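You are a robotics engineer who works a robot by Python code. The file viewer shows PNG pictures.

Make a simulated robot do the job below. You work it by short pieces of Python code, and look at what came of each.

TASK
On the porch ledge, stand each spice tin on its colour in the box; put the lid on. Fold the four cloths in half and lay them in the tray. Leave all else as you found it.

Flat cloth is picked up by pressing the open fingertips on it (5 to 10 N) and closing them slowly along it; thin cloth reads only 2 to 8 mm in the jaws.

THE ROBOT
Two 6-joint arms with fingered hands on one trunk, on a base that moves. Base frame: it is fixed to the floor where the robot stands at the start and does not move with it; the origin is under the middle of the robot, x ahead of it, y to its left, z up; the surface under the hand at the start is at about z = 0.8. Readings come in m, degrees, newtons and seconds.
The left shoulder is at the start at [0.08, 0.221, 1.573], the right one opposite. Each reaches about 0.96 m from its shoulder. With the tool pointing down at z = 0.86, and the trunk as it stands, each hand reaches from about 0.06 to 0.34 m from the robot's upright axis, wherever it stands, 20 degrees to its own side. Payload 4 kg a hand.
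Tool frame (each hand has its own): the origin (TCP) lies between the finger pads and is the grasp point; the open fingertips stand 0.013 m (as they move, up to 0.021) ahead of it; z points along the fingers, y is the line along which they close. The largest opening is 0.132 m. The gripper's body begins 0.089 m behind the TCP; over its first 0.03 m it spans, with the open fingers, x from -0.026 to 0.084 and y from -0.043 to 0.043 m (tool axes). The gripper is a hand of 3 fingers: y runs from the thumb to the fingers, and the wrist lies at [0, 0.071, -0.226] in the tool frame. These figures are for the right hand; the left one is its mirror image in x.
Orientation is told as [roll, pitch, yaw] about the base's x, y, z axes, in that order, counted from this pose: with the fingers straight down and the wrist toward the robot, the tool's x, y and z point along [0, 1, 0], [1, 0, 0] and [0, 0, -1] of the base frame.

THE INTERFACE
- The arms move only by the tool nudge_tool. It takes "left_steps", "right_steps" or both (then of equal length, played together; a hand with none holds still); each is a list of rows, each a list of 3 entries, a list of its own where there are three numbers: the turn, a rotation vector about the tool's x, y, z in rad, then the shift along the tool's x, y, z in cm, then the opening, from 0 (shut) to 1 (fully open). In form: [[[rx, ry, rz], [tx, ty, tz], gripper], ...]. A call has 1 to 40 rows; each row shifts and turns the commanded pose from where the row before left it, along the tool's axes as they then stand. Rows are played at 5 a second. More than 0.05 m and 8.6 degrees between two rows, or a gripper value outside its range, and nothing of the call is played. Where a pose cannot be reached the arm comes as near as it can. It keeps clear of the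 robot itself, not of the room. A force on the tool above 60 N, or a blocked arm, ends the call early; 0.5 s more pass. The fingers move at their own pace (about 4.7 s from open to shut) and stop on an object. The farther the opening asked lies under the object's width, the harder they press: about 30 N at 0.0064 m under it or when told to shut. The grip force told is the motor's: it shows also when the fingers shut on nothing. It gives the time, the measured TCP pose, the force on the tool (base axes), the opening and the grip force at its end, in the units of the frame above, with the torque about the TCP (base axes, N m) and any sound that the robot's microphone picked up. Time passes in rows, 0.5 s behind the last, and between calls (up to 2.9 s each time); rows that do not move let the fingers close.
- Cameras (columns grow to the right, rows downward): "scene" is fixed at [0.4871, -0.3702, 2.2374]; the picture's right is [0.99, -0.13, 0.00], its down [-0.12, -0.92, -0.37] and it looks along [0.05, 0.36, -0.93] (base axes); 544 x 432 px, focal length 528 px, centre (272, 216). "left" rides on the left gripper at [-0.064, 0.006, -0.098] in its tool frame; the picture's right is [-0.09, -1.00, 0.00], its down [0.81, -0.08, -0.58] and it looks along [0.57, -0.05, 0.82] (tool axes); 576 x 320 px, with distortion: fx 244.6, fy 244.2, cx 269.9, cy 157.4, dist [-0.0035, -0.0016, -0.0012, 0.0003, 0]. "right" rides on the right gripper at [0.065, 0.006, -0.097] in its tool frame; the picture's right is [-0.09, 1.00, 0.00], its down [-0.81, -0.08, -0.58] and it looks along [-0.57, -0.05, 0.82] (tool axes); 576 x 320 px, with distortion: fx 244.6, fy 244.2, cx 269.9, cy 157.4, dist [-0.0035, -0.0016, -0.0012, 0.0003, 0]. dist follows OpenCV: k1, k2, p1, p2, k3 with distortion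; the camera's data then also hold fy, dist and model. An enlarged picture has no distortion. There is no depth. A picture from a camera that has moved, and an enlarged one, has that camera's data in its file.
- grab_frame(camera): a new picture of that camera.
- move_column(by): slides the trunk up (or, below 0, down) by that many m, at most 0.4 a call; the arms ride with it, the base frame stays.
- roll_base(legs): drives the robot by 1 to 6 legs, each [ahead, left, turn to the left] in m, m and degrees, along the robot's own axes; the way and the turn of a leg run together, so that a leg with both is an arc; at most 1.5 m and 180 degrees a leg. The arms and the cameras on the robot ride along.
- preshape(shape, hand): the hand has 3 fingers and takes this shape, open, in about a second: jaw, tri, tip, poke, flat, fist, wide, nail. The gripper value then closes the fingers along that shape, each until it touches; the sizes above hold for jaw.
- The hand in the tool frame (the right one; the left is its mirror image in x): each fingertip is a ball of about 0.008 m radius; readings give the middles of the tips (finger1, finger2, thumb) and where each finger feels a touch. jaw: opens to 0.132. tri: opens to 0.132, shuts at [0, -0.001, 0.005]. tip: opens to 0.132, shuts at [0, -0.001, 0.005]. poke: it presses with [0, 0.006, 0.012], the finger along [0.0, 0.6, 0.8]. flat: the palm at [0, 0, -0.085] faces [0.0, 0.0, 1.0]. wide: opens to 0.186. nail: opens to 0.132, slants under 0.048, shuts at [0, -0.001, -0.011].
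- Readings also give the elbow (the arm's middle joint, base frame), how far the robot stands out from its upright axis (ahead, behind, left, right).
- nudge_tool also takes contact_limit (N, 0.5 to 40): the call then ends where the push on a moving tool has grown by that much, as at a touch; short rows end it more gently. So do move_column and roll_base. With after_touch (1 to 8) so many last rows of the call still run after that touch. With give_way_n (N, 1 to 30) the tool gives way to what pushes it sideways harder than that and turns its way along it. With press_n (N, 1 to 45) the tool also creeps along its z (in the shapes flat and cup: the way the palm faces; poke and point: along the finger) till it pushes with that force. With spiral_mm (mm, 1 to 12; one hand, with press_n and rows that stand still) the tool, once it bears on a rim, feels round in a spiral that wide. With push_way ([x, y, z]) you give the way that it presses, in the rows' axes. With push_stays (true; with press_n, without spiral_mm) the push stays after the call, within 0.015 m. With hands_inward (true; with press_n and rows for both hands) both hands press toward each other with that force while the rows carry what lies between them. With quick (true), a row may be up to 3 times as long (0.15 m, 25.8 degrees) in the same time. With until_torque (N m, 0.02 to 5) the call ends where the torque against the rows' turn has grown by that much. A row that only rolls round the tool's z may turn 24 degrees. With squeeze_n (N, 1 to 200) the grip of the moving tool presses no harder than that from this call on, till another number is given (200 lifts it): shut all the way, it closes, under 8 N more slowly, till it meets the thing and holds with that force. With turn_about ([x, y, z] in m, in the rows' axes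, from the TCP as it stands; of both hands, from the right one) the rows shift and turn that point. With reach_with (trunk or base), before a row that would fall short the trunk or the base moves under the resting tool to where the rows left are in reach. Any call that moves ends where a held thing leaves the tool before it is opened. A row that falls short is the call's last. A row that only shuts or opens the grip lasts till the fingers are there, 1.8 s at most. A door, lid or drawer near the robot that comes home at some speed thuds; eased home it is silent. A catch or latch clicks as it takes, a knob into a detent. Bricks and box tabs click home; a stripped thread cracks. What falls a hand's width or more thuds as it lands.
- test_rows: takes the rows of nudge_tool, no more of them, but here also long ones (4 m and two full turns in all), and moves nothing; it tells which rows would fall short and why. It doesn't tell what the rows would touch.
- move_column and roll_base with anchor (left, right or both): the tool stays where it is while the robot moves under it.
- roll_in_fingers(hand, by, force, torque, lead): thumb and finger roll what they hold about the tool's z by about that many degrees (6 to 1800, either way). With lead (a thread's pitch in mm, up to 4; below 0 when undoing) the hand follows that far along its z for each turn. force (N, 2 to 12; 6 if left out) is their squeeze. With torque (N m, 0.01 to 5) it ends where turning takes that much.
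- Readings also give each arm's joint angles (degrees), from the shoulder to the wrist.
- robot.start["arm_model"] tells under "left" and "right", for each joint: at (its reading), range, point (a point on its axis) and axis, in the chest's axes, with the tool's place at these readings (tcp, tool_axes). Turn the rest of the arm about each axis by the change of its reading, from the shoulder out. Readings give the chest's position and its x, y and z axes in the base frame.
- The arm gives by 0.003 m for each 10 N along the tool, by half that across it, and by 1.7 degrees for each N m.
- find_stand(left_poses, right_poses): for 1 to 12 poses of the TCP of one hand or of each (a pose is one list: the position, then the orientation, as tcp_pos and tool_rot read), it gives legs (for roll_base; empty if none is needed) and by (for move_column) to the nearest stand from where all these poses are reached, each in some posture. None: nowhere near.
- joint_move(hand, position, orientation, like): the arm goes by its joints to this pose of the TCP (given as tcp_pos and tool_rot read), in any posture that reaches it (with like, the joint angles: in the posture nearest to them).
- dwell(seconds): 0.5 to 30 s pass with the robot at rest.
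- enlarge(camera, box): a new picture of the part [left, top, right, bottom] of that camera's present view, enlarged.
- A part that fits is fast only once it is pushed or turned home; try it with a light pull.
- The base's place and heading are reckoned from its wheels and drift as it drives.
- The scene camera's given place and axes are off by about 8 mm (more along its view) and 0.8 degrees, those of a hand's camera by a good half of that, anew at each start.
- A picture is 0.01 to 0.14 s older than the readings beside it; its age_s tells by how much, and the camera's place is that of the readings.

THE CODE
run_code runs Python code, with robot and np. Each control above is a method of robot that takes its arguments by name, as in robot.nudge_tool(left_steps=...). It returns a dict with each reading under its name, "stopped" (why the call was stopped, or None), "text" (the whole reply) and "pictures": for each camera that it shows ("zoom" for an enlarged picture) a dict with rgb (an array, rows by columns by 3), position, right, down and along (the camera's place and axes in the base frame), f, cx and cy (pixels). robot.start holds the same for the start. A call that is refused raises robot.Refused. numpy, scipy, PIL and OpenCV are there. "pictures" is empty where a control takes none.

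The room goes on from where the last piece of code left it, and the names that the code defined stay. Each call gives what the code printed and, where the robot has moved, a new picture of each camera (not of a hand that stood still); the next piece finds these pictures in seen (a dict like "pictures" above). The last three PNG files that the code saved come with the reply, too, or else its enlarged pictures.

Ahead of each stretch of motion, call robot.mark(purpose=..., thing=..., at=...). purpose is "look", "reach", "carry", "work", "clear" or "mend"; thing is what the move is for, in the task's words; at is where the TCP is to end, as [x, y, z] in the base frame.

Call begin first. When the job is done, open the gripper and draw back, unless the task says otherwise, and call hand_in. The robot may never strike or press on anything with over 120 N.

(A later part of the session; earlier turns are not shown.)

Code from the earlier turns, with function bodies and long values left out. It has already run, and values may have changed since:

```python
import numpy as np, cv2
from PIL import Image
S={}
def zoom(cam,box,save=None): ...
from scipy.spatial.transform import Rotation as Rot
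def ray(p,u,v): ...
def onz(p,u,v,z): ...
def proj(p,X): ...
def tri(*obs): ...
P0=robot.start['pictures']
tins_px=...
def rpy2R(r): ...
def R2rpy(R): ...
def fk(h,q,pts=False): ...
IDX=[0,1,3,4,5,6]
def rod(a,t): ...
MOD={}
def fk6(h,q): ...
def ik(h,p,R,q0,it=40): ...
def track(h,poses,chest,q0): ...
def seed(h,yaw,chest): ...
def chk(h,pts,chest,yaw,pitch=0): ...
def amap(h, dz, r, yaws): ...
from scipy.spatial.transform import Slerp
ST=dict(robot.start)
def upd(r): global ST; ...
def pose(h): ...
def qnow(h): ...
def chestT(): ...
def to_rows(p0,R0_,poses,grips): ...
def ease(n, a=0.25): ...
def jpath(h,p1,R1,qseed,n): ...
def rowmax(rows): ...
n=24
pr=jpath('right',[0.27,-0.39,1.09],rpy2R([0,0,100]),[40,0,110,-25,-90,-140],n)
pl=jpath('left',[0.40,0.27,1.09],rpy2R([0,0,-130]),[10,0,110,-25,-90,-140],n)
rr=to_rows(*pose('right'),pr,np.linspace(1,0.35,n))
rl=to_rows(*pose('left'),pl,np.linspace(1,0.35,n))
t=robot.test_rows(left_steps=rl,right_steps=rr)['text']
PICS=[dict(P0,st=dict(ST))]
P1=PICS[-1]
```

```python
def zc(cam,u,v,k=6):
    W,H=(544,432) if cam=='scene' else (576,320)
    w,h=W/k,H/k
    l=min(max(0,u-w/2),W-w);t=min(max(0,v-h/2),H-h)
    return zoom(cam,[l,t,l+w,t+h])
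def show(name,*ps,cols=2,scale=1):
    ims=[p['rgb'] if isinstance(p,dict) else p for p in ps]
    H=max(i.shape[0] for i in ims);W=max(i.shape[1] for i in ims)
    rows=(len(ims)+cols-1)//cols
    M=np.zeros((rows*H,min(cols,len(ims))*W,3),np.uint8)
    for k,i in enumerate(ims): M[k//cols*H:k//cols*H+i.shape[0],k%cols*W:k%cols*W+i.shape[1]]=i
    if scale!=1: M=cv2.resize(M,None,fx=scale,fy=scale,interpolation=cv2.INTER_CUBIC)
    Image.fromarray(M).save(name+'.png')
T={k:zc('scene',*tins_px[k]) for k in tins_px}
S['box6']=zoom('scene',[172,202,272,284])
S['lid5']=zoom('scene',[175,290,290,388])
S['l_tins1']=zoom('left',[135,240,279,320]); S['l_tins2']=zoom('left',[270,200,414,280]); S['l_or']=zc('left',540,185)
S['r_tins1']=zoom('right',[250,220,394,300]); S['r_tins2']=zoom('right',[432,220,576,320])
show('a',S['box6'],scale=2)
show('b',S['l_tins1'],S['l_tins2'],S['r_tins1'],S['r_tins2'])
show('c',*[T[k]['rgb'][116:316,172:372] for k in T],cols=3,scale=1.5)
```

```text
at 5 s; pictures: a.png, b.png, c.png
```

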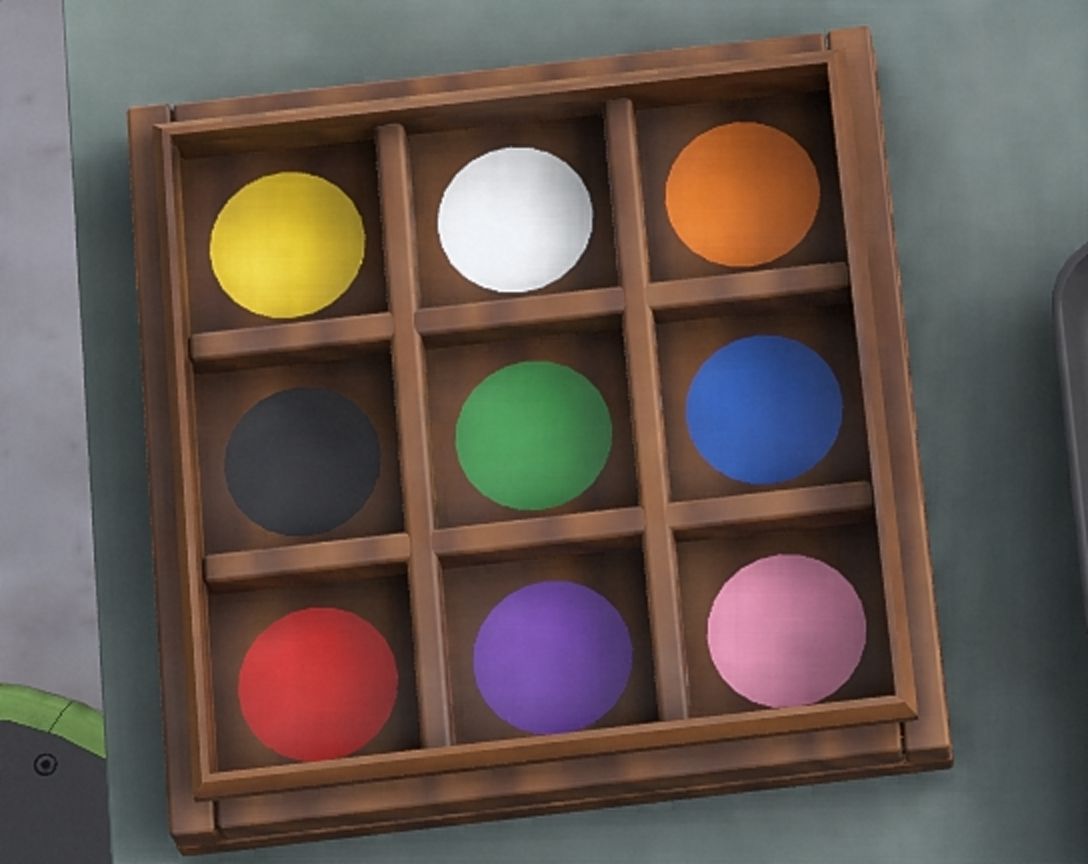

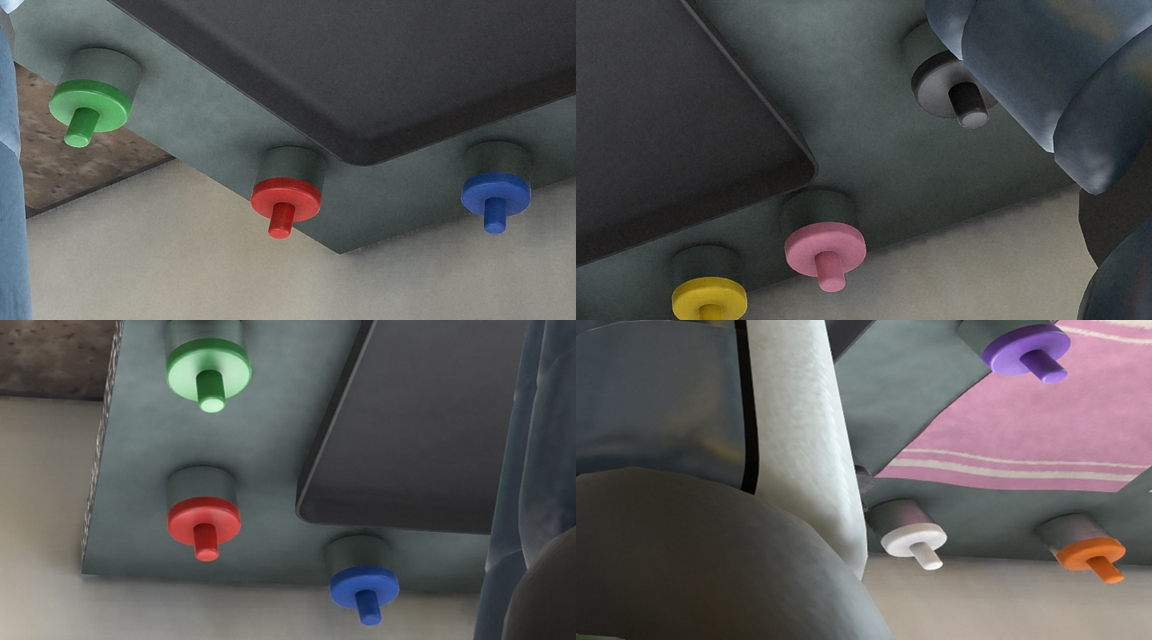

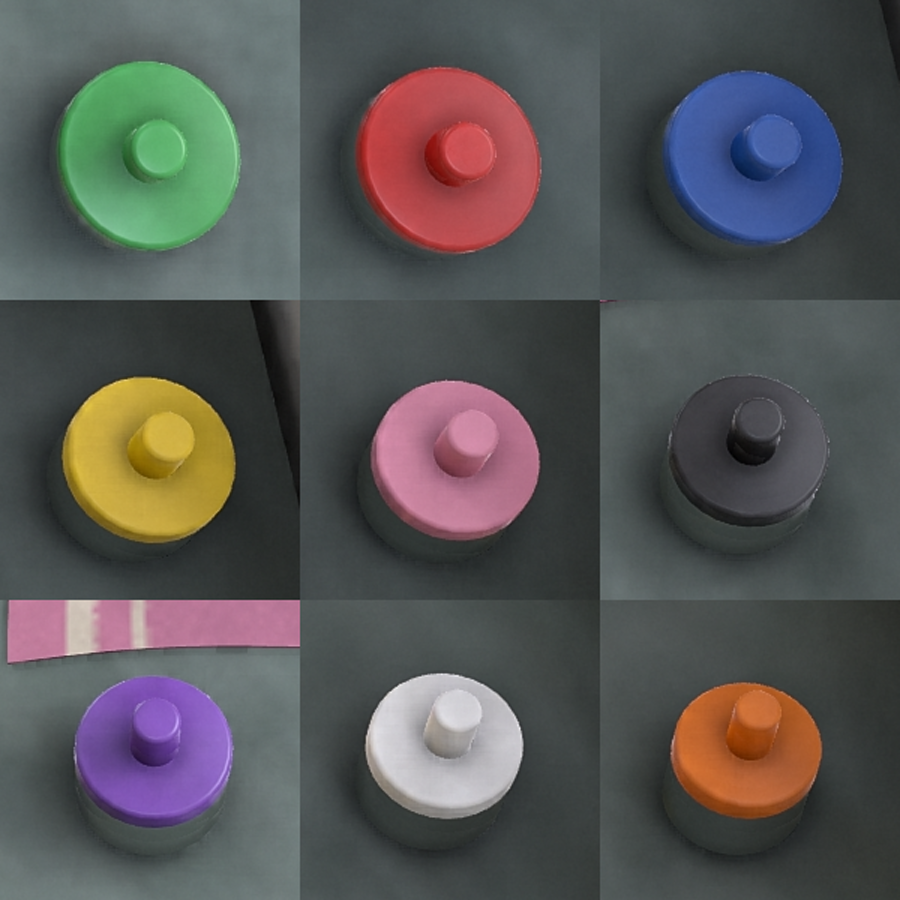

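```python
from scipy.optimize import least_squares
STAND=0
def camof(p):
    if abs(p['position'][2]-2.2374)<1e-3: return 'scene'
    return p['cam']
for k in ('r_green','r_lid','r_red','rr','under','rbox','r_tins1','r_tins2'): S[k]['cam']='right'
for k in ('lbox','l_tins1','l_tins2','l_or'): S[k]['cam']='left'
for Pk in (P0,P1):
    for c in ('left','right','scene'): Pk[c]['cam']=c
_zoom=zoom
def zoom(cam,box):
    p=_zoom(cam,[float(b) for b in box]); p['cam']=cam; p['stand']=STAND; return p
OBS=[]  # (point name, pic, u, v, sigma px)
def ob(n,p,u,v,s=1.5): OBS.append((n,p,float(u),float(v),s))
for k,(u,v) in dict(green=(159,149),red=(167,150),blue=(175,141),yellow=(169,136),pink=(173,134),black=(159,120),purple=(157,119),white=(158,110),orange=(158,110)).items(): ob('knob_'+k,T[k],u/1.5+172,v/1.5+116,1)
for pn,d in dict(l_tins1=dict(green=(77,141),red=(280,233),blue=(495,229)),l_tins2=dict(pink=(256,285),black=(397,120)),r_tins1=dict(green=(212,85),red=(207,235),blue=(371,300)),r_tins2=dict(purple=(479,57),white=(357,245),orange=(537,259)),r_green=dict(green=(311,238)),r_red=dict(red=(415,229))).items():
    for k,(u,v) in d.items(): ob('knob_'+k,S[pn],u,v,2 if 'tins' in pn else 4)
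for k,(u,v) in dict(yellow=(287,244),white=(515,219),orange=(743,194),black=(302,461),green=(534,435),blue=(764,409),red=(318,684),purple=(553,657),pink=(787,630)).items(): ob('dot_'+k,S['box6'],u/2,v/2,1)
for k,(u,v) in dict(yellow=(301,64),white=(364,146),orange=(418,216),black=(236,121),red=(177,171)).items(): ob('dot_'+k,S['lbox'],u,v,2)
for k,(u,v) in dict(green=(500,176),blue=(451,234),orange=(512,239)).items(): ob('dot_'+k,S['rbox'],u,v,3)
ob('tab_br',S['wall2'],292,268);ob('tab_br',S['l_tins1'],341,254,2);ob('tab_br',S['r_tins1'],84,253,3)
ob('lidknob_',S['r_lid'],165,138,6);ob('lidknob_',S['lid'],245,178)
ob('lid_a',S['r_lid'],502,256,3);ob('lid_a',S['lid'],460,356);ob('lid_a',S['rbox'],49,274,3)
ob('lid_b',S['r_lid'],106,277,3);ob('lid_b',S['lid'],72,404);ob('lid_b',S['rbox'],119,38,3)
ob('cl_or_tr',P0['left'],255,302,1);ob('cl_or_tr',S['cl'],211,51)
ob('cl_be_tl',P0['left'],237,303,1);ob('cl_be_tl',S['cl'],231,44)
ob('cl_teal_br',P1['left'],345,102,1);ob('cl_teal_br',S['cl'],247,374)
ob('cl_pink_bl',P1['left'],358,116,1);ob('cl_pink_bl',S['cl'],273,365)
ob('cl_pink_tl',P1['left'],527,28,1);ob('cl_pink_tl',P0['left'],244,204,1)
ob('cl_pink_tr',P1['left'],529,158,1);ob('cl_pink_tr',S['cl'],441,191)
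CAL={'scene':np.zeros(6),'left':np.zeros(6),'right':np.zeros(6)}; STD={0:np.zeros(3)}
def std_T(s):
    a=s[2]; Rz=np.array([[np.cos(a),-np.sin(a),0],[np.sin(a),np.cos(a),0],[0,0,1]]); c=np.array([0.6,0.1,0])
    return Rz,c-Rz@c+np.array([s[0],s[1],0])
def cal(p,CAL_=None,STD_=None):
    CAL_=CAL_ or CAL; STD_=STD_ or STD
    c=camof(p); d=CAL_[c]
    A=np.array([p['right'],p['down'],p['along']]).T; U,_,Vt=np.linalg.svd(A); A=U@Vt
    pos=p['position']+A@d[:3]; A=A@Rot.from_rotvec(d[3:]).as_matrix()
    if c!='scene':
        Rz,t=std_T(STD_[p.get('stand',0)]); pos=Rz@pos+t; A=Rz@A
    q=dict(p); q.update(position=pos,right=A[:,0],down=A[:,1],along=A[:,2]); return q
PT={}
SHARED=('knob','dot','lid','cl')
def BA(verbose=True):
    names=sorted({o[0] for o in OBS}); groups=sorted({n.split('_')[0] for n in names if n.split('_')[0] in SHARED})
    stands=[s for s in STD if s!=0]
    x0=list(np.r_[CAL['scene'],CAL['left'],CAL['right']])
    for s in stands: x0+=list(STD[s])
    gi={}
    for g in groups: gi[g]=len(x0); x0.append(np.mean([PT[n][2] for n in PT if n.startswith(g+'_')] or [0.83]))
    ix={}
    for n in names:
        o=[o for o in OBS if o[0]==n][0]; X=PT.get(n,onz(cal(o[1]),o[2],o[3],0.83)); g=n.split('_')[0]
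        if g in gi: ix[n]=[len(x0),len(x0)+1,gi[g]]; x0+=list(X[:2])
        else: ix[n]=[len(x0),len(x0)+1,len(x0)+2]; x0+=list(X)
    pics={id(o[1]):o[1] for o in OBS}
    def f(x,full=False):
        C={'scene':x[:6],'left':x[6:12],'right':x[12:18]}; D={0:np.zeros(3)}
        for i,s in enumerate(stands): D[s]=x[18+3*i:21+3*i]
        cp={k:cal(p,C,D) for k,p in pics.items()}
        res=[(proj(cp[id(p)],x[ix[n]])-[u,v])/s for n,p,u,v,s in OBS]
        if full: return C,D,res
        pri=[x[:3]/[.008,.008,.015],x[3:6]/.014,x[6:9]/.004,x[9:12]/.008,x[12:15]/.004,x[15:18]/.008]+[D[s]/[.02,.02,.03] for s in stands]+[EXTRA(x,ix,C,D)]
        return np.concatenate(res+pri)
    sol=least_squares(f,np.array(x0),loss='soft_l1',x_scale=0.01)
    C,D,res=f(sol.x,True); CAL.update(C); STD.update(D)
    cov=np.linalg.pinv(sol.jac.T@sol.jac); sd=np.sqrt(np.diag(cov))
    for n in names: PT[n]=sol.x[ix[n]]
    if verbose:
        for c in C: print(c,(C[c][:3]*1000).round(1),np.degrees(C[c][3:]).round(2))
        print({s:D[s] for s in D})
        for n in names: print(n,PT[n],(sd[ix[n]]*1000).round(1))
    print('bad',[(o[0],camof(o[1]),(r*o[4]).round(1)) for o,r in zip(OBS,res) if np.linalg.norm(r)>2],'rms',np.sqrt(np.mean(np.square(res))))
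def EXTRA(x,ix,C,D): return np.zeros(1)
BA()
```

```text
scene [ 0.9 -0.3 11.2] [-0.53 -0.79  0.03]
left [ 1.3 -2.2  6.7] [-0.23 -0.07 -0.56]
right [-0.8  4.4 -6.5] [-0.23 -0.2  -0.05]
{0: array([0., 0., 0.])}
cl_be_tl [0.5895 0.8508 0.7998] [2.3 4.8 5.9]
cl_or_tr [0.5562 0.8422 0.7998] [2.2 4.7 5.9]
cl_pink_bl [0.5818 0.322  0.7998] [1.7 2.1 5.9]
cl_pink_tl [0.5879 0.5696 0.7998] [1.4 2.6 5.9]
cl_pink_tr [0.8492 0.5585 0.7998] [2.5 3.1 5.9]
cl_teal_br [0.5461 0.314  0.7998] [1.7 2.  5.9]
dot_black [0.3224 0.1151 0.8081] [1.2 1.1 5.6]
dot_blue [0.4467 0.1138 0.8081] [1.1 1.1 5.6]
dot_green [0.3847 0.1144 0.8081] [1.1 1.1 5.6]
dot_orange [0.4475 0.1758 0.8081] [1.1 1.2 5.6]
dot_pink [0.4464 0.0517 0.8081] [1.  1.  5.6]
dot_purple [0.3842 0.0523 0.8081] [1.1 1.1 5.6]
dot_red [0.3219 0.0528 0.8081] [1.2 1.1 5.6]
dot_white [0.3851 0.1766 0.8081] [1.2 1.2 5.6]
dot_yellow [0.3229 0.1774 0.8081] [1.2 1.2 5.6]
knob_black [0.8112 0.2377 0.851 ] [1.2 1.6 5.8]
knob_blue [ 0.9243 -0.1297  0.851 ] [1.4 1.4 5.8]
knob_green [ 0.6793 -0.2861  0.851 ] [1.  1.  5.8]
knob_orange [0.9118 0.5568 0.851 ] [1.8 2.6 5.8]
knob_pink [0.9171 0.105  0.851 ] [1.4 1.6 5.8]
knob_purple [0.6216 0.2694 0.851 ] [1.1 1.5 5.8]
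knob_red [ 0.8441 -0.2632  0.851 ] [1.3 1.2 5.8]
knob_white [0.9012 0.3673 0.851 ] [1.5 2.1 5.8]
knob_yellow [0.9312 0.0118 0.851 ] [1.4 1.5 5.8]
lid_a [ 0.4892 -0.2604  0.8504] [1.1 1.  5.8]
lid_b [ 0.2863 -0.2591  0.8504] [1.4 1.1 5.8]
lidknob_ [ 0.3879 -0.1584  0.8725] [1.3 1.1 6.4]
tab_br [ 0.9801 -0.3369  0.7971] [2.3 1.8 6.4]
bad [] rms 0.25403836167099264
at 5 s; pictures: none, as the robot has not moved
```

```python
S['lbox1']=zc('left',130,70); S['lbox2']=zc('left',235,100); S['rbox1']=zc('right',528,95,6); S['rbox2']=zc('right',520,160,6)
S['lbox3']=zc('left',180,27); 
show('a',S['lbox1'],S['lbox2'],S['rbox1'],S['rbox2'])
def draw_circ(im,p,c,r,col=(255,0,0),sc=1):
    a=np.linspace(0,2*np.pi,73); X=np.array(c)+r*np.c_[np.cos(a),np.sin(a),0*a]
    uv=(proj(cal(p),X)+0.5)*sc-0.5; cv2.polylines(im,[np.round(uv*16).astype(np.int32)],False,col,1,cv2.LINE_AA,4)
def draw_poly(im,p,X,col=(255,0,0),sc=1,closed=True):
    uv=(proj(cal(p),np.array(X))+0.5)*sc-0.5; cv2.polylines(im,[np.round(uv*16).astype(np.int32)],closed,col,1,cv2.LINE_AA,4)
ims=[]
for p,k in ((S['r_green'],'green'),(S['r_red'],'red'),(T['green'],'green'),(T['orange'],'orange')):
    im=p['rgb'].copy(); c=PT['knob_'+k]
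    for dz,r in ((0,.0075),(-.018,.0075),(-.019,.0255),(-.026,.0255),(-.051,.024)): draw_circ(im,p,c+[0,0,dz],r,(255,255,0))
    ims.append(im)
show('b',*ims)
```

```text
at 5 s; pictures: a.png, b.png
```

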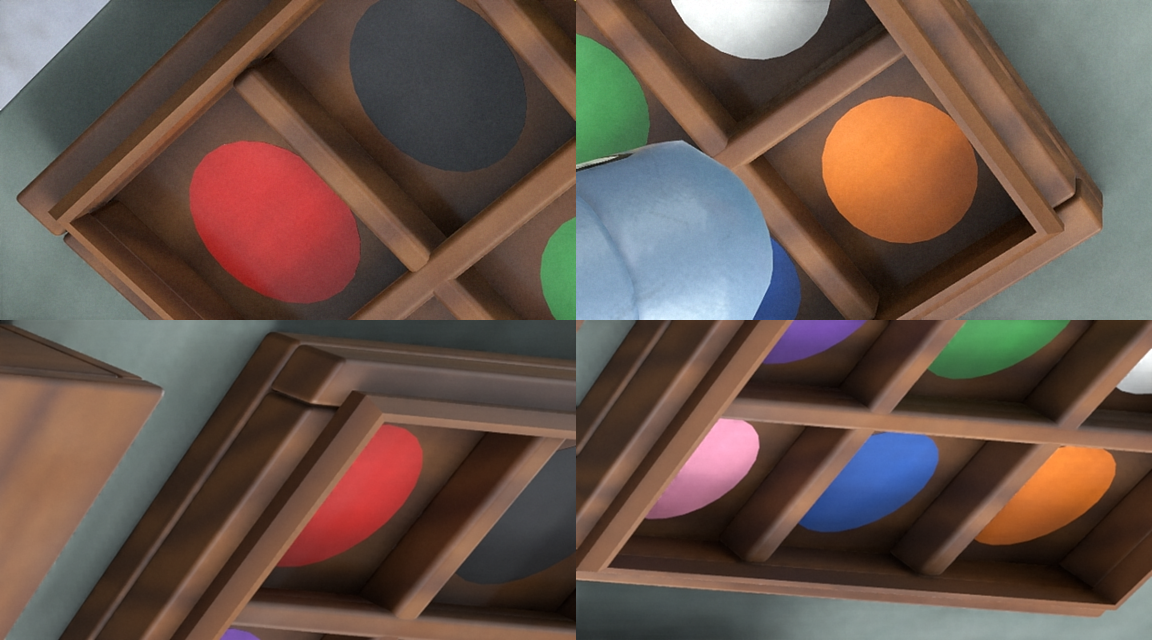

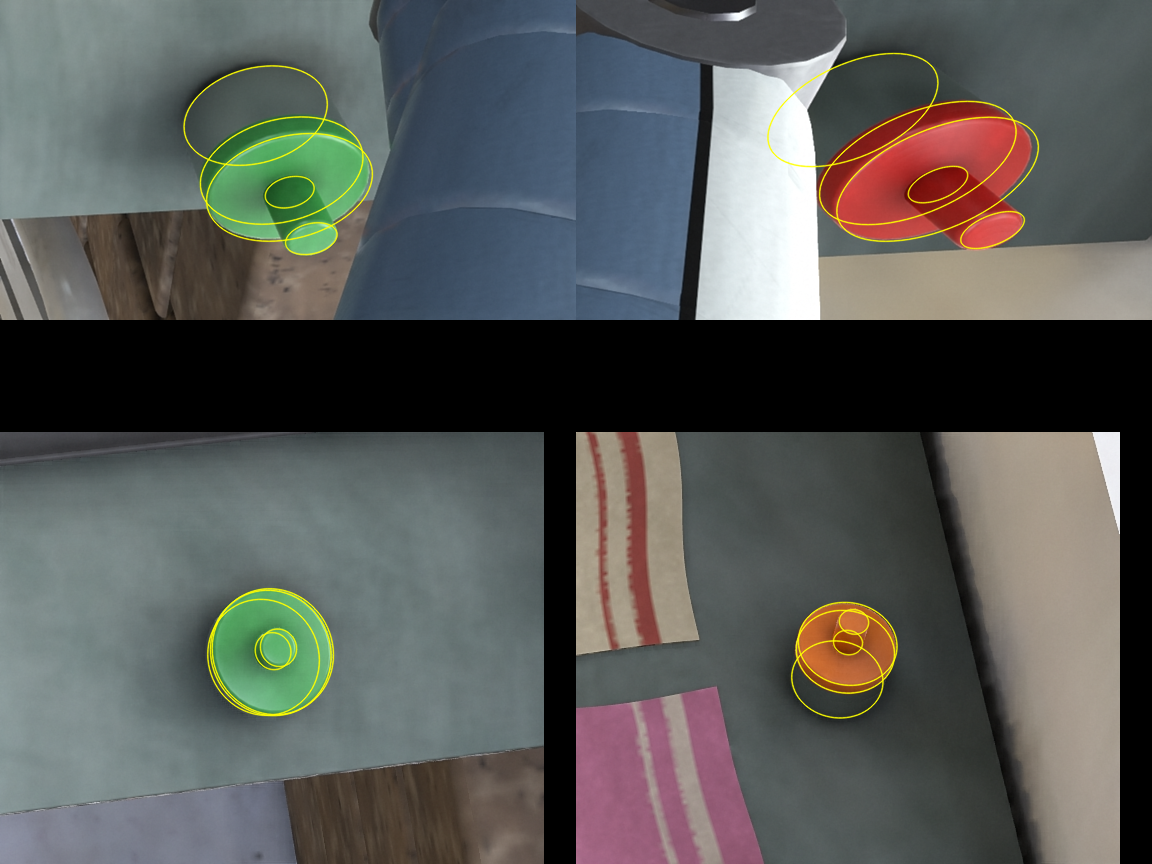

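```python
def tric(*o): return tri(*[(cal(p),u,v) for p,u,v in o])
B=S['box6']
print('lip in BL',tric((B,108,386),(S['lbox1'],73,222),(S['rbox1'],383,101)))
print('lip out BL',tric((B,98.5,399),(S['lbox1'],55,218),(S['rbox1'],367,73)))
print('lip in TR',tric((B,414,32),(S['lbox2'],459,231)))
print('wall BL',tric((B,86,417.5),(S['lbox1'],18,197),(S['rbox1'],303,25)))
print('wall TR',tric((B,434.5,13),(S['lbox2'],526,226)))
print('cross',tric((B,210.5,272),(S['lbox1'],427,277),(S['rbox1'],405,302)))
print('cross2',tric((B,318,149),(S['lbox2'],150,160),(S['rbox2'],484,115)))
print('lid',[onz(cal(S['rbox']),u,v,0.85) for u,v in [(119,38),(418,61),(49,274)]], [onz(cal(S['rbox']),u,v,0.80) for u,v in [(101,17),(365,40)]])
sc=cal(P1['scene'])
for z in (0.95,1.0): print('wall top inner',z,onz(sc,402,0,z),onz(sc,515,423,z),' outer',onz(sc,435,0,z),onz(sc,544,400,z))
print('wall foot',onz(cal(S['wall2']),240,277,0.25),onz(cal(S['wall2']),273,430,0.25), onz(cal(S['r_tins1']),0,76,0.25), onz(cal(S['l_tins1']),175,161,0.25))
print('table',onz(sc,379,15,.8),onz(sc,167,35,.8),onz(sc,189,416,.8))
show('a',S['lid5'],scale=2)
```

```text
lip in BL (array([0.2959, 0.026 , 0.8294]), [0.0007, 0.0006, 0.0004])
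lip out BL (array([0.2909, 0.0206, 0.8259]), [0.0006, 0.0011, 0.0008])
lip in TR (array([0.4749, 0.2019, 0.8299]), [0.0001, 0.0001])
wall BL (array([0.2822, 0.0112, 0.8152]), [0.0038, 0.0019, 0.0031])
wall TR (array([0.487 , 0.215 , 0.8212]), [0.0002, 0.0002])
cross (array([0.3531, 0.0828, 0.8224]), [0.0006, 0.0007, 0.001])
cross2 (array([0.4165, 0.1445, 0.8213]), [0.0003, 0.0001, 0.0003])
lid [array([ 0.2871, -0.2611,  0.85  ]), array([ 0.286 , -0.0587,  0.85  ]), array([ 0.4891, -0.2608,  0.85  ])] [array([ 0.2858, -0.2588,  0.8   ]), array([ 0.2863, -0.0587,  0.8   ])]
wall top inner 0.95 [1.0157 0.7751 0.95  ] [ 1.0109 -0.4397  0.95  ]  outer [1.1153 0.7614 0.95  ] [ 1.0898 -0.4006  0.95  ]
wall top inner 1.0 [0.9951 0.7304 1.    ] [ 0.9905 -0.4368  1.    ]  outer [1.0908 0.7172 1.    ] [ 1.0663 -0.3992  1.    ]
wall foot [ 1.1094 -0.3285  0.25  ] [ 1.1061 -0.4833  0.25  ] [ 1.5169 -0.426   0.25  ] [ 1.4289 -1.2588  0.25  ]
table [0.9873 0.8565 0.8   ] [0.2703 0.87   0.8   ] [ 0.2623 -0.3304  0.8   ]
at 5 s; pictures: a.png
```

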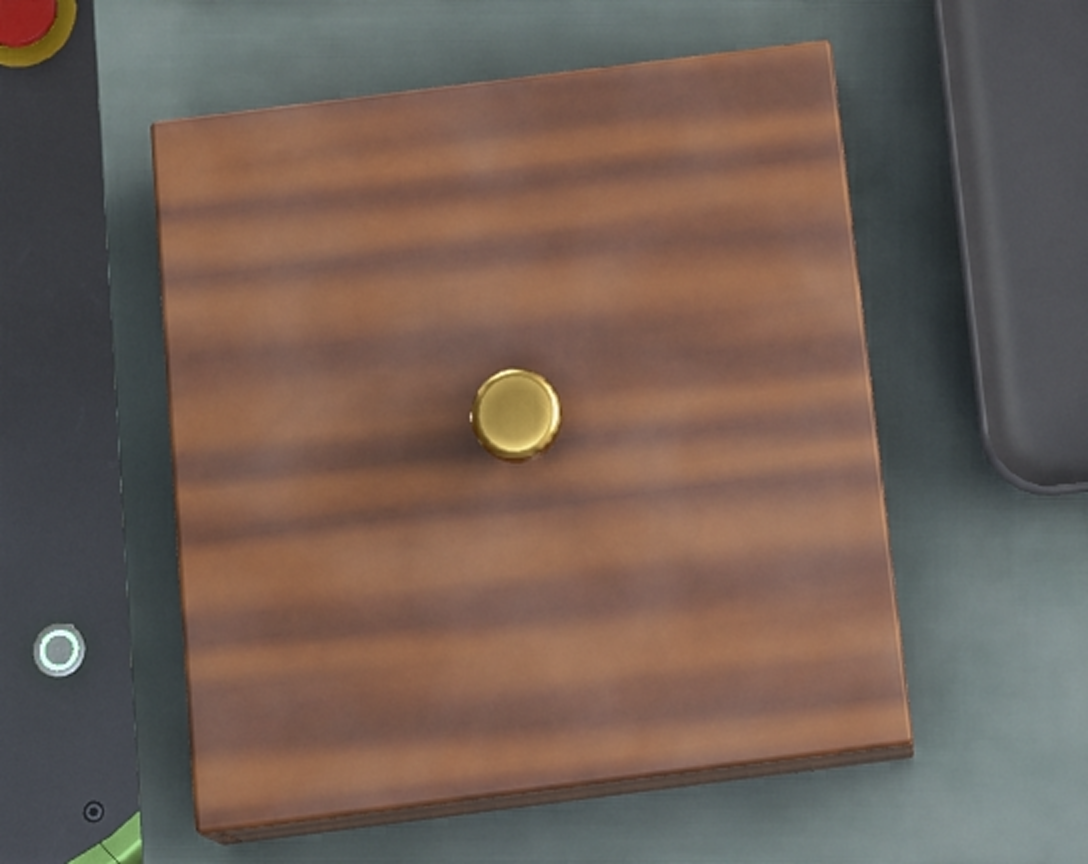

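```python
from scipy.interpolate import RegularGridInterpolator
rs=np.arange(0.05,0.80,0.02); dzs=np.arange(-0.72,-0.28,0.02); YW=np.arange(100,171,10)
MG=np.full((len(rs),len(dzs),len(YW)),-20.)
sh=MOD['right']['pt'][1]
for k,yw in enumerate(YW):
    for j,dz in enumerate(dzs):
        q=np.array([0,10,100,-25,-85,-yw],float)
        i0=15
        for rng in (range(i0,len(rs)),range(i0-1,-1,-1)):
            q=np.array([0,10,100,-25,-85,-yw],float)
            for i in rng:
                qq,e,mg,P=ik('right',np.array([sh[0]+rs[i],sh[1],dz]),rpy2R([0,0,yw]),q,20)
                if e<1e-3: q=qq; MG[i,j,k]=max(-20,min(mg,qq[2]-15))
best=MG.max(2); bint=RegularGridInterpolator((rs,dzs),best,bounds_error=False,fill_value=-20)
byaw=RegularGridInterpolator((rs,dzs),YW[MG.argmax(2)].astype(float),bounds_error=False,fill_value=150)
def mg_at(h,p,b):
    s=1 if h=='left' else -1
    shx=b[0]+0.075; shy=b[1]+s*0.221
    return float(bint([np.hypot(p[0]-shx,p[1]-shy),p[2]-b[2]])[0])
names=list(tins_px)
def tin_m(h,k,b):
    t=PT['knob_'+k];c=PT['dot_'+k]
    return min(mg_at(h,[t[0],t[1],0.845],b),mg_at(h,[t[0],t[1],0.91],b),mg_at(h,[c[0],c[1],0.855],b),mg_at(h,[c[0],c[1],0.92],b))
for bx in np.arange(0.16,0.29,0.02):
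    res=[]
    for by in np.arange(0.04,0.24,0.02):
        for cz in np.arange(1.34,1.52,0.02):
            b=(bx,by,cz); m={k:max((tin_m(h,k,b),h[0]) for h in ('left','right')) for k in names}
            res.append((min(v[0] for v in m.values()),by,cz,{k:(round(v[0]),v[1]) for k,v in m.items()}))
    res.sort(key=lambda a:-a[0]); print(round(bx,2),[round(v,2) for v in res[0][:3]],res[0][3])
```

```text
0.16 [1.65, np.float64(0.12), np.float64(1.38)] {'green': (10, 'r'), 'red': (2, 'r'), 'blue': (13, 'r'), 'yellow': (12, 'r'), 'pink': (8, 'r'), 'black': (7, 'l'), 'purple': (16, 'l'), 'white': (5, 'l'), 'orange': (10, 'l')}
0.18 [6.8, np.float64(0.12), np.float64(1.42)] {'green': (14, 'r'), 'red': (7, 'r'), 'blue': (18, 'r'), 'yellow': (15, 'r'), 'pink': (7, 'r'), 'black': (12, 'l'), 'purple': (20, 'l'), 'white': (11, 'l'), 'orange': (10, 'l')}
0.2 [10.3, np.float64(0.16), np.float64(1.46)] {'green': (16, 'r'), 'red': (10, 'r'), 'blue': (19, 'r'), 'yellow': (16, 'r'), 'pink': (14, 'r'), 'black': (22, 'l'), 'purple': (30, 'l'), 'white': (18, 'l'), 'orange': (15, 'l')}
0.22 [14.45, np.float64(0.14), np.float64(1.48)] {'green': (19, 'r'), 'red': (14, 'r'), 'blue': (22, 'r'), 'yellow': (19, 'r'), 'pink': (15, 'r'), 'black': (22, 'l'), 'purple': (29, 'l'), 'white': (19, 'l'), 'orange': (17, 'l')}
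0.24 [17.31, np.float64(0.14), np.float64(1.5)] {'green': (22, 'r'), 'red': (18, 'r'), 'blue': (24, 'r'), 'yellow': (21, 'r'), 'pink': (17, 'r'), 'black': (25, 'l'), 'purple': (32, 'l'), 'white': (21, 'l'), 'orange': (19, 'l')}
0.26 [18.98, np.float64(0.12), np.float64(1.5)] {'green': (23, 'r'), 'red': (19, 'r'), 'blue': (25, 'r'), 'yellow': (28, 'r'), 'pink': (21, 'r'), 'black': (24, 'l'), 'purple': (29, 'l'), 'white': (20, 'l'), 'orange': (22, 'l')}
0.28 [19.18, np.float64(0.12), np.float64(1.5)] {'green': (23, 'r'), 'red': (19, 'r'), 'blue': (24, 'r'), 'yellow': (28, 'r'), 'pink': (28, 'l'), 'black': (24, 'l'), 'purple': (29, 'l'), 'white': (20, 'l'), 'orange': (21, 'l')}
at 5 s; pictures: none, as the robot has not moved
```

```python
def best_yaw(h,p,b,rel=None):
    s=1 if h=='left' else -1
    dx=p[0]-(b[0]+0.075); dy=p[1]-(b[1]+s*0.221)
    if rel is None: rel=float(byaw([np.hypot(dx,dy),p[2]-b[2]])[0])
    return np.degrees(np.arctan2(dy,dx))-s*rel, rel
b=np.array([0.21,0.13,1.46]); c0=np.array(ST['chest position'])
for h,ks in (('right',['green','red','blue','yellow','pink']),('left',['purple','black','white','orange'])):
    for k in ks:
        c=PT['dot_'+k]; t=PT['knob_'+k]
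        y1,r1=best_yaw(h,[c[0],c[1],0.92],b); y0,r0=best_yaw(h,[t[0],t[1],0.845],b)
        ps=[(np.array([t[0],t[1],0.845])-b+c0,rpy2R([0,0,y0])),(np.array([t[0],t[1],0.92])-b+c0,rpy2R([0,0,y0])),(np.array([c[0],c[1],0.92])-b+c0,rpy2R([0,0,y1])),(np.array([c[0],c[1],0.853])-b+c0,rpy2R([0,0,y1]))]
        rows=to_rows(*pose(h),ps,[0.3]*4)
        tx=robot.test_rows(**{h+'_steps':rows})['text']
        print(h,k,round(y0),round(r0),round(y1),round(r1),tx.split('\n')[0])
```

```text
right green 114 140 183 119 every row is in reach
right red 122 139 186 110 every row is in reach
right blue 150 154 172 120 every row is in reach
right yellow 169 160 202 120 every row is in reach
right pink 181 163 154 113 every row is in reach
left purple -150 136 -202 130 every row is in reach
left black -142 130 -201 120 every row is in reach
left white -147 148 -170 110 every row is in reach
left orange -144 162 -167 120 every row is in reach
at 5 s; pictures: scene
```

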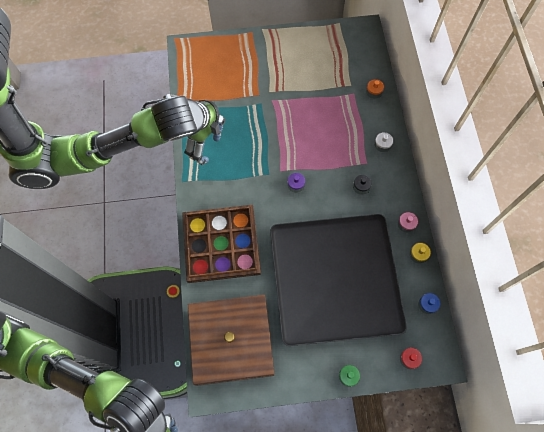

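```python
robot.mark(purpose='reach',thing='spice tins',at=[0.48,-0.26,0.98])
r=upd(robot.roll_base(legs=[[0.212,0.128,0]])); print(r['text'])
if not r['stopped']:
    r=upd(robot.move_column(by=-0.113)); print(r['text'])
STAND=1; STD[1]=np.zeros(3)
```

```text
t: 7.9
left_tcp_pos: [0.6108, 0.3975, 1.0902]
left_tool_rot: [0.0, -0.1, -129.9]
left_force: [-0.3, -0.3, -0.4]
left_torque: [0.04, -0.06, 0.01]
left_width: 0.0464
left_grip_force: 0.0
left_shape: jaw
left_fingertips: [[-0.012, 0.0311, 0.0043], [0.0117, 0.0307, 0.0052], [-0.0003, -0.0319, 0.0046]]
left_joint angles: [-1.4, -13.7, 0.0, 129.9, -30.1, -88.7, -135.5]
left_elbow: [0.239, 0.35, 1.2]
right_tcp_pos: [0.4827, -0.2618, 1.0902]
right_tool_rot: [-0.1, 0.1, 100.0]
right_force: [0.0, -0.3, 0.3]
right_torque: [0.03, -0.01, -0.01]
right_width: 0.0464
right_grip_force: 0.1
right_shape: jaw
right_fingertips: [[0.012, 0.0304, 0.0051], [-0.0112, 0.0309, 0.0049], [0.0, -0.0317, 0.0043]]
right_joint angles: [29.7, -25.7, 0.0, 138.4, -29.8, -85.1, -134.4]
right_elbow: [0.18, -0.03, 1.219]
trunk travel left (down, up): [-0.826, 0.014]
robot x, y, heading: [0.2129, 0.1263, 0.1]
stands out: [0.45, 0.29, 0.33, 0.46]
chest position: [0.2148, 0.1289, 1.5732]
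chest axes: [[1.0, 0.0018, -0.0023], [-0.0018, 1.0, -0.0009], [0.0023, 0.0009, 1.0]]
t: 8.7
left_tcp_pos: [0.6095, 0.3963, 1.0705]
left_tool_rot: [0.1, 0.0, -130.0]
left_force: [0.1, -0.1, -0.1]
left_torque: [0.02, 0.0, 0.02]
left_width: 0.0464
left_grip_force: 0.1
left_shape: jaw
left_fingertips: [[-0.012, 0.0311, 0.0043], [0.0117, 0.0307, 0.0052], [-0.0003, -0.0319, 0.0046]]
left_joint angles: [-1.4, -13.6, 0.0, 129.9, -30.1, -88.8, -135.5]
left_elbow: [0.239, 0.35, 1.179]
right_tcp_pos: [0.4813, -0.263, 1.0696]
right_tool_rot: [-0.2, 0.1, 100.0]
right_force: [0.0, 0.1, 0.1]
right_torque: [-0.04, 0.02, 0.01]
right_width: 0.0464
right_grip_force: 0.1
right_shape: jaw
right_fingertips: [[0.012, 0.0304, 0.0051], [-0.0112, 0.0309, 0.0049], [0.0, -0.0317, 0.0043]]
right_joint angles: [29.7, -25.6, 0.0, 138.4, -29.8, -85.2, -134.4]
right_elbow: [0.18, -0.03, 1.198]
right hand out of reach, approached as far as the arm can: row 1 (row 1: the arm would meet the robot's body; short by 0.092 m and 0.0 degrees)
trunk travel left (down, up): [-0.805, 0.035]
robot x, y, heading: [0.2127, 0.1262, 0.1]
stands out: [0.45, 0.29, 0.33, 0.46]
chest position: [0.2125, 0.1274, 1.5522]
chest axes: [[1.0, 0.0018, -0.0009], [-0.0018, 1.0, 0.0], [0.0009, 0.0, 1.0]]
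at 9 s; pictures: scene, right, left
```

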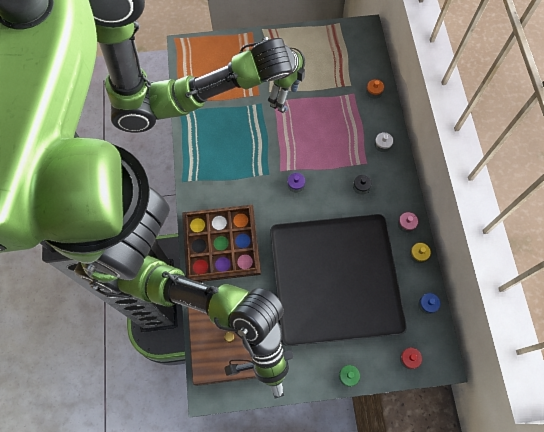

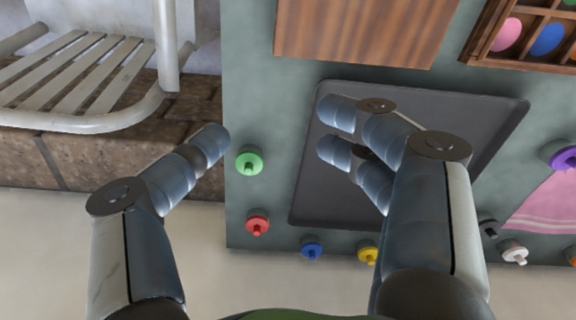

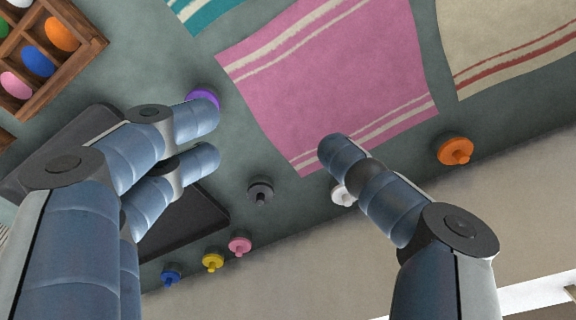

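```python
def keep():
    d=dict(seen)
    for c in d: d[c]['cam']=c; d[c]['stand']=STAND
    d['st']=dict(ST); PICS.append(d); return d
P2=keep()
def zpt(cam,X,k=6):
    p=robot.grab_frame(camera=cam)['pictures'][cam]; p['cam']=cam; p['stand']=STAND
    u,v=proj(cal(p),X); return zc(cam,u,v,k)
def crop_at(p,X,w=80,sc=2,marks=True):
    u,v=proj(cal(p),X); u0,v0=int(round(u))-w,int(round(v))-w
    im=cv2.copyMakeBorder(p['rgb'],400,400,400,400,cv2.BORDER_CONSTANT)[v0+400:v0+400+2*w,u0+400:u0+400+2*w]
    im=cv2.resize(im,None,fx=sc,fy=sc,interpolation=cv2.INTER_CUBIC)
    if marks:
        c=(int(round((u-u0+.5)*sc-.5)),int(round((v-v0+.5)*sc-.5))); cv2.drawMarker(im,c,(255,255,0),cv2.MARKER_CROSS,8,1)
    return im,(u0,v0)
items=[('right','knob_green'),('right','knob_red'),('right','knob_blue'),('right','knob_white'),('right','dot_pink'),('right','dot_blue'),('left','knob_black'),('left','knob_orange'),('left','knob_pink'),('left','knob_yellow'),('left','dot_orange'),('left','dot_blue')]
Z=[zpt(c,PT[n]) for c,n in items]
CR=[crop_at(z,PT[n],70,2) for z,(c,n) in zip(Z,items)]
show('a',*[c[0] for c in CR],cols=4)
```

```text
at 9 s; pictures: a.png
```

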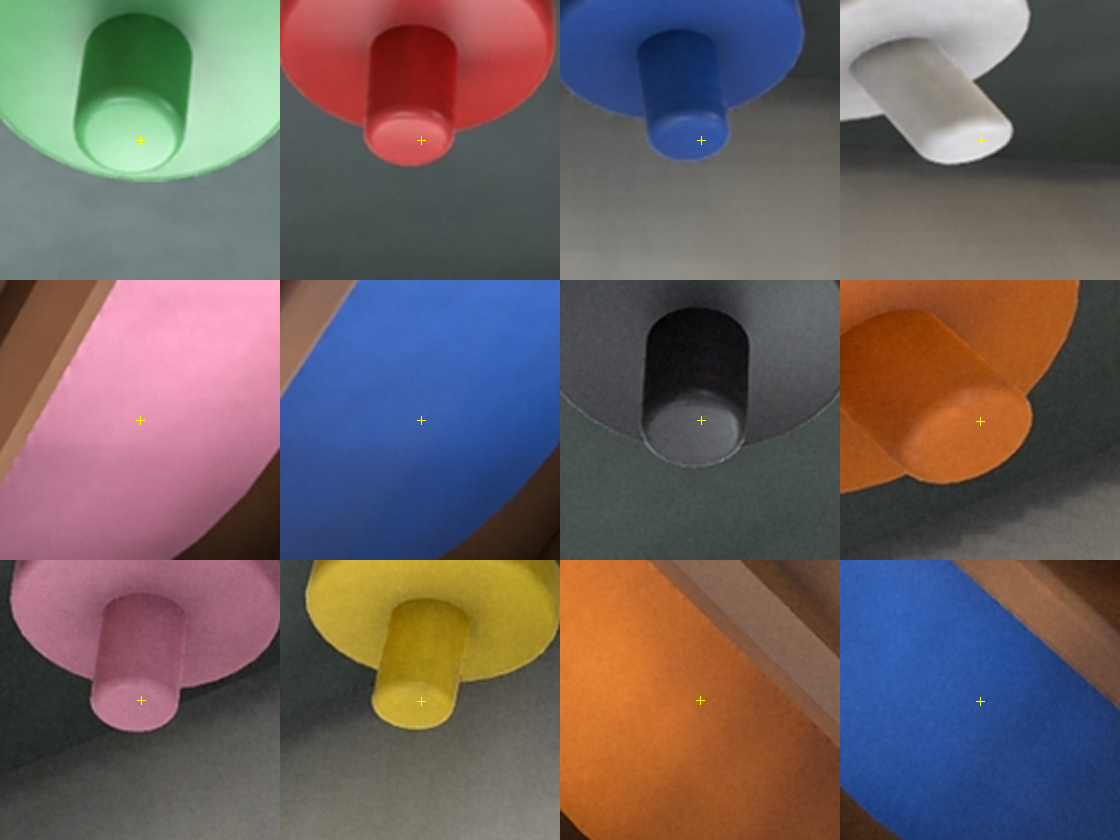

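```python
def add_crops(items,Z,CR,uv,sc=2,s=1.5):
    for i,(u,v) in uv.items(): ob(items[i][1],Z[i],CR[i][1][0]+(u+.5)/sc-.5,CR[i][1][1]+(v+.5)/sc-.5,s)
add_crops(items,Z,CR,{0:(128,137),1:(129,141),2:(128,139),3:(126,141),6:(134,153),7:(129,158),8:(135,147),9:(134,146)},s=2)
def rect(p,c,half,res,z=None):
    z=c[2] if z is None else z
    g=np.arange(-half,half+res/2,res); X,Y=np.meshgrid(c[0]+g,c[1]-g)
    uv=proj(cal(p),np.c_[X.ravel(),Y.ravel(),np.full(X.size,z)]).astype(np.float32)
    return cv2.remap(p['rgb'],uv[:,0].reshape(X.shape),uv[:,1].reshape(X.shape),cv2.INTER_LINEAR),g
from scipy.ndimage import map_coordinates,gaussian_filter
def fit_dot(p,k,r0=0.0208,free=False):
    c=PT['dot_'+k]; res=0.0002; im,g=rect(p,c,0.032,res); lab=gaussian_filter(cv2.cvtColor(im,cv2.COLOR_RGB2LAB).astype(float),(1,1,0)); n=len(g)//2
    an=np.linspace(0,2*np.pi,90,endpoint=False); rr=np.arange(r0-0.006,r0+0.006,res/2); pts=[]
    valid=im.sum(2)>0
    for a in an:
        xs=n+rr*np.cos(a)/res; ys=n-rr*np.sin(a)/res
        if not valid[np.round(ys).astype(int),np.round(xs).astype(int)].all(): continue
        prof=np.array([map_coordinates(lab[...,i],[ys,xs],order=1) for i in range(3)])
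        d=np.linalg.norm(np.gradient(prof,axis=1),axis=0); i=d.argmax()
        if 2<i<len(rr)-3 and d[i]>0.8: pts.append([rr[i]*np.cos(a),rr[i]*np.sin(a)])
    pts=np.array(pts)
    if len(pts)<25: return None
    gx=np.arange(-.005,.0051,.0002); GX,GY=np.meshgrid(gx,gx); best=None
    for r in (r0-.0004,r0,r0+.0004):
        sc_=(np.abs(np.hypot(pts[:,0]-GX[...,None],pts[:,1]-GY[...,None])-r)<0.00035).sum(-1); i=np.unravel_index(sc_.argmax(),sc_.shape)
        if best is None or sc_[i]>best[0]: best=(sc_[i],GX[i],GY[i],r)
    x=np.array(best[1:])
    for _ in range(2):
        inl=np.abs(np.hypot(*(pts-x[:2]).T)-x[2])<0.0005
        x=least_squares(lambda x:np.r_[np.hypot(*(pts[inl]-x[:2]).T)-x[2],(0 if free else 2)*(x[2]-r0)],x).x
    return c+[x[0],x[1],0],x[2],int(inl.sum())
for k in names: 
    f=fit_dot(S['box6'],k,free=True); print(k,f and ((f[0]-PT['dot_'+k])*1000).round(1),f and f[1:])
for z,(c,n) in zip(Z,items):
    if n.startswith('dot'):
        f=fit_dot(z,n[4:]); print(c,n,f and ((f[0]-PT[n])*1000).round(1),f and f[1:])
```

```text
green [-0.2  0.2  0. ] (np.float64(0.021023063296876775), 74)
red [-0.2  0.2  0. ] (np.float64(0.02107853821654884), 72)
blue [-0.1  0.1  0. ] (np.float64(0.02108209261277383), 69)
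yellow [-0.1  0.1  0. ] (np.float64(0.02110565929526735), 90)
pink [-0.3  0.1  0. ] (np.float64(0.02105765024830185), 75)
black [-0.1  0.2  0. ] (np.float64(0.0209376408794719), 64)
purple [-0.3  0.1  0. ] (np.float64(0.021039175184618432), 70)
white [-0.1  0.2  0. ] (np.float64(0.021091482641296757), 90)
orange [-0.2  0.3  0. ] (np.float64(0.021035330976502075), 77)
right dot_pink [ 0.7 -3.1  0. ] (np.float64(0.020842610233318216), 63)
right dot_blue [ 1.  -3.3  0. ] (np.float64(0.02091320831602637), 67)
left dot_orange [-0.1 -3.6  0. ] (np.float64(0.020777871500149522), 52)
left dot_blue [ 0.1 -3.5  0. ] (np.float64(0.021029889680382025), 51)
at 9 s; pictures: none, as the robot has not moved
```

```python
def add_dot(p,k,s=0.0003,quiet=False):
    f=fit_dot(p,k,r0=0.021)
    if f is None or f[2]<40: return None
    cp=cal(p); u,v=proj(cp,f[0]); d=np.linalg.norm(f[0]-cp['position'])
    ob('dot_'+k,p,u,v,max(0.5,s*p['f']/d))
    if not quiet: print(camof(p),k,((f[0]-PT['dot_'+k])*1000).round(1),round(f[1],4),f[2])
    return f
OBS[:]=[o for o in OBS if not o[0].startswith('dot_')]
for k in names:
    for pn in ('box6','lbox','rbox'): add_dot(S[pn],k,quiet=True)
for z,(c,n) in zip(Z,items):
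    if n.startswith('dot'): add_dot(z,n[4:])
BA()
def W2O(p,stand=None):
    Rz,t=std_T(STD[STAND if stand is None else stand]); return Rz.T@(np.asarray(p,float)-t)
def O2W(p,stand=None):
    Rz,t=std_T(STD[STAND if stand is None else stand]); return Rz@np.asarray(p,float)+t
def stand_b():
    c=ST['chest position']; return np.array([c[0],c[1],c[2]])
def dense(p0,R0_,wps,blend):
    # wps: list of (p,R); corners rounded; returns dense p,R, fraction
    P=[np.array(p0,float)]+[np.array(w[0],float) for w in wps]; Rs=[R0_]+[w[1] for w in wps]
    L=[max(np.linalg.norm(P[i+1]-P[i]),0.30*Rot.from_matrix(Rs[i].T@Rs[i+1]).magnitude(),1e-5) for i in range(len(wps))]
    s=np.r_[0,np.cumsum(L)]; ss=np.linspace(0,s[-1],max(50,int(s[-1]/0.001)))
    lin=lambda t: np.array([np.interp(t,s,np.array(P)[:,k]) for k in range(3)]).T
    D=lin(ss)
    for i in range(1,len(wps)):
        b=min(blend[i-1] if hasattr(blend,'__len__') else blend,L[i-1]*0.5 if i>1 else L[0]*0.95,L[i]*0.5 if i<len(wps)-1 else L[i]*0.95)
        if b<1e-4: continue
        m=(ss>s[i]-b)&(ss<s[i]+b); t=((ss[m]-s[i]+b)/(2*b))[:,None]; A=lin([s[i]-b])[0];Bq=lin([s[i]+b])[0]
        D[m]=(1-t)**2*A+2*t*(1-t)*P[i]+t**2*Bq
    return ss,D,Slerp(s,Rot.from_matrix(np.array(Rs))),s
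def plan(h,wps,g,v=0.04,n=None,blend=0.04,start=None,a=0.25,gspan=(0,1)):
    p0,R0_=start or pose(h)
    ss,D,sl,s=dense(p0,R0_,wps,blend)
    if n is None: n=int(np.ceil(ss[-1]/v/(1-a*0.8)))+1
    f=ease(n,a)*ss[-1]
    poses=[(np.array([np.interp(x,ss,D[:,k]) for k in range(3)]),sl(min(x,s[-1])).as_matrix()) for x in f]
    g0,g1=(g,g) if np.isscalar(g) else g
    gs=np.interp(np.arange(1,n+1)/n,gspan,[g0,g1])
    return to_rows(p0,R0_,poses,gs)
def brief(r,hs=('left','right')):
    print('t',r['t'],'stopped',r['stopped'])
    for h in hs: print(h,r[h+'_tcp_pos'],r[h+'_tool_rot'],'F',r[h+'_force'],'T',r[h+'_torque'],'w',r[h+'_width'],'gf',r[h+'_grip_force'],'q',np.round(np.array(r[h+'_joint angles'])[IDX]))
    for l in r['text'].split('\n'):
        if not any(l.startswith(x) for x in ('t:','left_','right_','trunk travel','robot x','stands out','chest','left joints allow','right joints allow')): print('  >',l)
    print('  chest',r['chest position'])
def go(left=None,right=None,test=True,**kw):
    a={}
    if left is not None: a['left_steps']=left
    if right is not None: a['right_steps']=right
    if test:
        t=robot.test_rows(**a)['text']
        if 'every row is in reach' not in t: print(t); raise RuntimeError('not in reach')
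    r=upd(robot.nudge_tool(**a,**kw)); brief(r,[h for h in ('left','right') if h+'_steps' in a]); return r
def Ry(y): return rpy2R([0,0,y])
print(W2O(PT['knob_green']),best_yaw('right',W2O(PT['knob_green']),stand_b()),W2O(PT['knob_purple']),best_yaw('left',W2O(PT['knob_purple']),stand_b()))
```

```text
right pink [ 0.7 -3.2  0. ] 0.0209 63
right blue [ 1.  -3.3  0. ] 0.0209 66
left orange [ 0.3 -3.   0. ] 0.0213 52
left blue [ 0.1 -3.5  0. ] 0.021 50
scene [-6.4  1.3 11.9] [-0.48 -0.5  -0.08]
left [ 0.8 -2.4  6.5] [-0.33 -0.02 -0.55]
right [-0.9  5.7 -8. ] [-0.16 -0.18 -0.06]
{0: array([0., 0., 0.]), 1: array([-0.0005,  0.002 ,  0.001 ])}
cl_be_tl [0.5896 0.8504 0.8006] [2.  4.3 6.1]
cl_or_tr [0.5564 0.8416 0.8006] [2.  4.2 6.1]
cl_pink_bl [0.582  0.3218 0.8006] [1.7 2.  6.1]
cl_pink_tl [0.5879 0.5693 0.8006] [1.2 2.3 6.1]
cl_pink_tr [0.8497 0.5586 0.8006] [2.3 2.9 6.1]
cl_teal_br [0.5463 0.3137 0.8006] [1.6 1.9 6.1]
dot_black [0.3231 0.1144 0.8093] [0.9 0.9 5.8]
dot_blue [0.4471 0.1131 0.8093] [0.8 0.9 5.8]
dot_green [0.3852 0.1138 0.8093] [0.8 0.9 5.8]
dot_orange [0.4478 0.1753 0.8093] [0.8 1.  5.8]
dot_pink [0.4465 0.0512 0.8093] [0.7 0.8 5.8]
dot_purple [0.3846 0.0517 0.8093] [0.8 0.8 5.8]
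dot_red [0.3225 0.0524 0.8093] [0.9 0.8 5.8]
dot_white [0.3857 0.1758 0.8093] [0.9 1.  5.8]
dot_yellow [0.3237 0.1764 0.8093] [1.  1.  5.8]
knob_black [0.8115 0.2377 0.8523] [1.  1.4 5.8]
knob_blue [ 0.9244 -0.1296  0.8523] [1.1 1.1 5.8]
knob_green [ 0.6793 -0.2859  0.8523] [0.7 0.8 5.8]
knob_orange [0.9121 0.5571 0.8523] [1.5 2.  5.8]
knob_pink [0.9174 0.1052 0.8523] [1.1 1.3 5.8]
knob_purple [0.6216 0.2689 0.8523] [1.  1.3 5.8]
knob_red [ 0.8442 -0.263   0.8523] [0.9 0.9 5.8]
knob_white [0.9014 0.3675 0.8523] [1.3 1.7 5.8]
knob_yellow [0.9313 0.012  0.8523] [1.1 1.2 5.8]
lid_a [ 0.4894 -0.2604  0.8521] [0.9 0.9 5.9]
lid_b [ 0.2869 -0.2591  0.8521] [1.2 0.9 5.9]
lidknob_ [ 0.3882 -0.1587  0.8744] [1.2 1.  6.5]
tab_br [ 0.9806 -0.3367  0.7983] [1.9 1.5 6.2]
bad [] rms 0.25684077856950316
[ 0.6794 -0.288   0.8523] (np.float64(103.61537350786197), 130.0) [0.6223 0.2669 0.8523] (np.float64(-153.68877409962417), 139.99999999999997)
at 9 s; pictures: none, as the robot has not moved
```

```python
def tips_world(st,h,stand):
    p=np.array(st[h+'_tcp_pos']);R=rpy2R(st[h+'_tool_rot'])
    return [O2W(p+R@np.array(t),stand) for t in st[h+'_fingertips']]
def draw_ball(im,p,c,r,col=(255,255,0),sc=1):
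    cp=cal(p); d=c-cp['position']; d/=np.linalg.norm(d); e1=np.cross(d,[1,0,0.3]);e1/=np.linalg.norm(e1);e2=np.cross(d,e1)
    a=np.linspace(0,2*np.pi,40)[:,None]; draw_poly(im,p,c+r*(np.cos(a)*e1+np.sin(a)*e2),col,sc)
ims=[]
for Pk,sd in ((dict(P0,st=robot.start),0),(P2,1)):
    for h in ('right','left'):
        im=cv2.resize(Pk[h]['rgb'],None,fx=2,fy=2,interpolation=cv2.INTER_CUBIC)
        for t in tips_world(Pk['st'],h,sd): draw_ball(im,Pk[h],t,0.008,sc=2)
        ims.append(im[140:400,130:950])
show('a',*ims,cols=1)
```

```text
at 9 s; pictures: a.png
```

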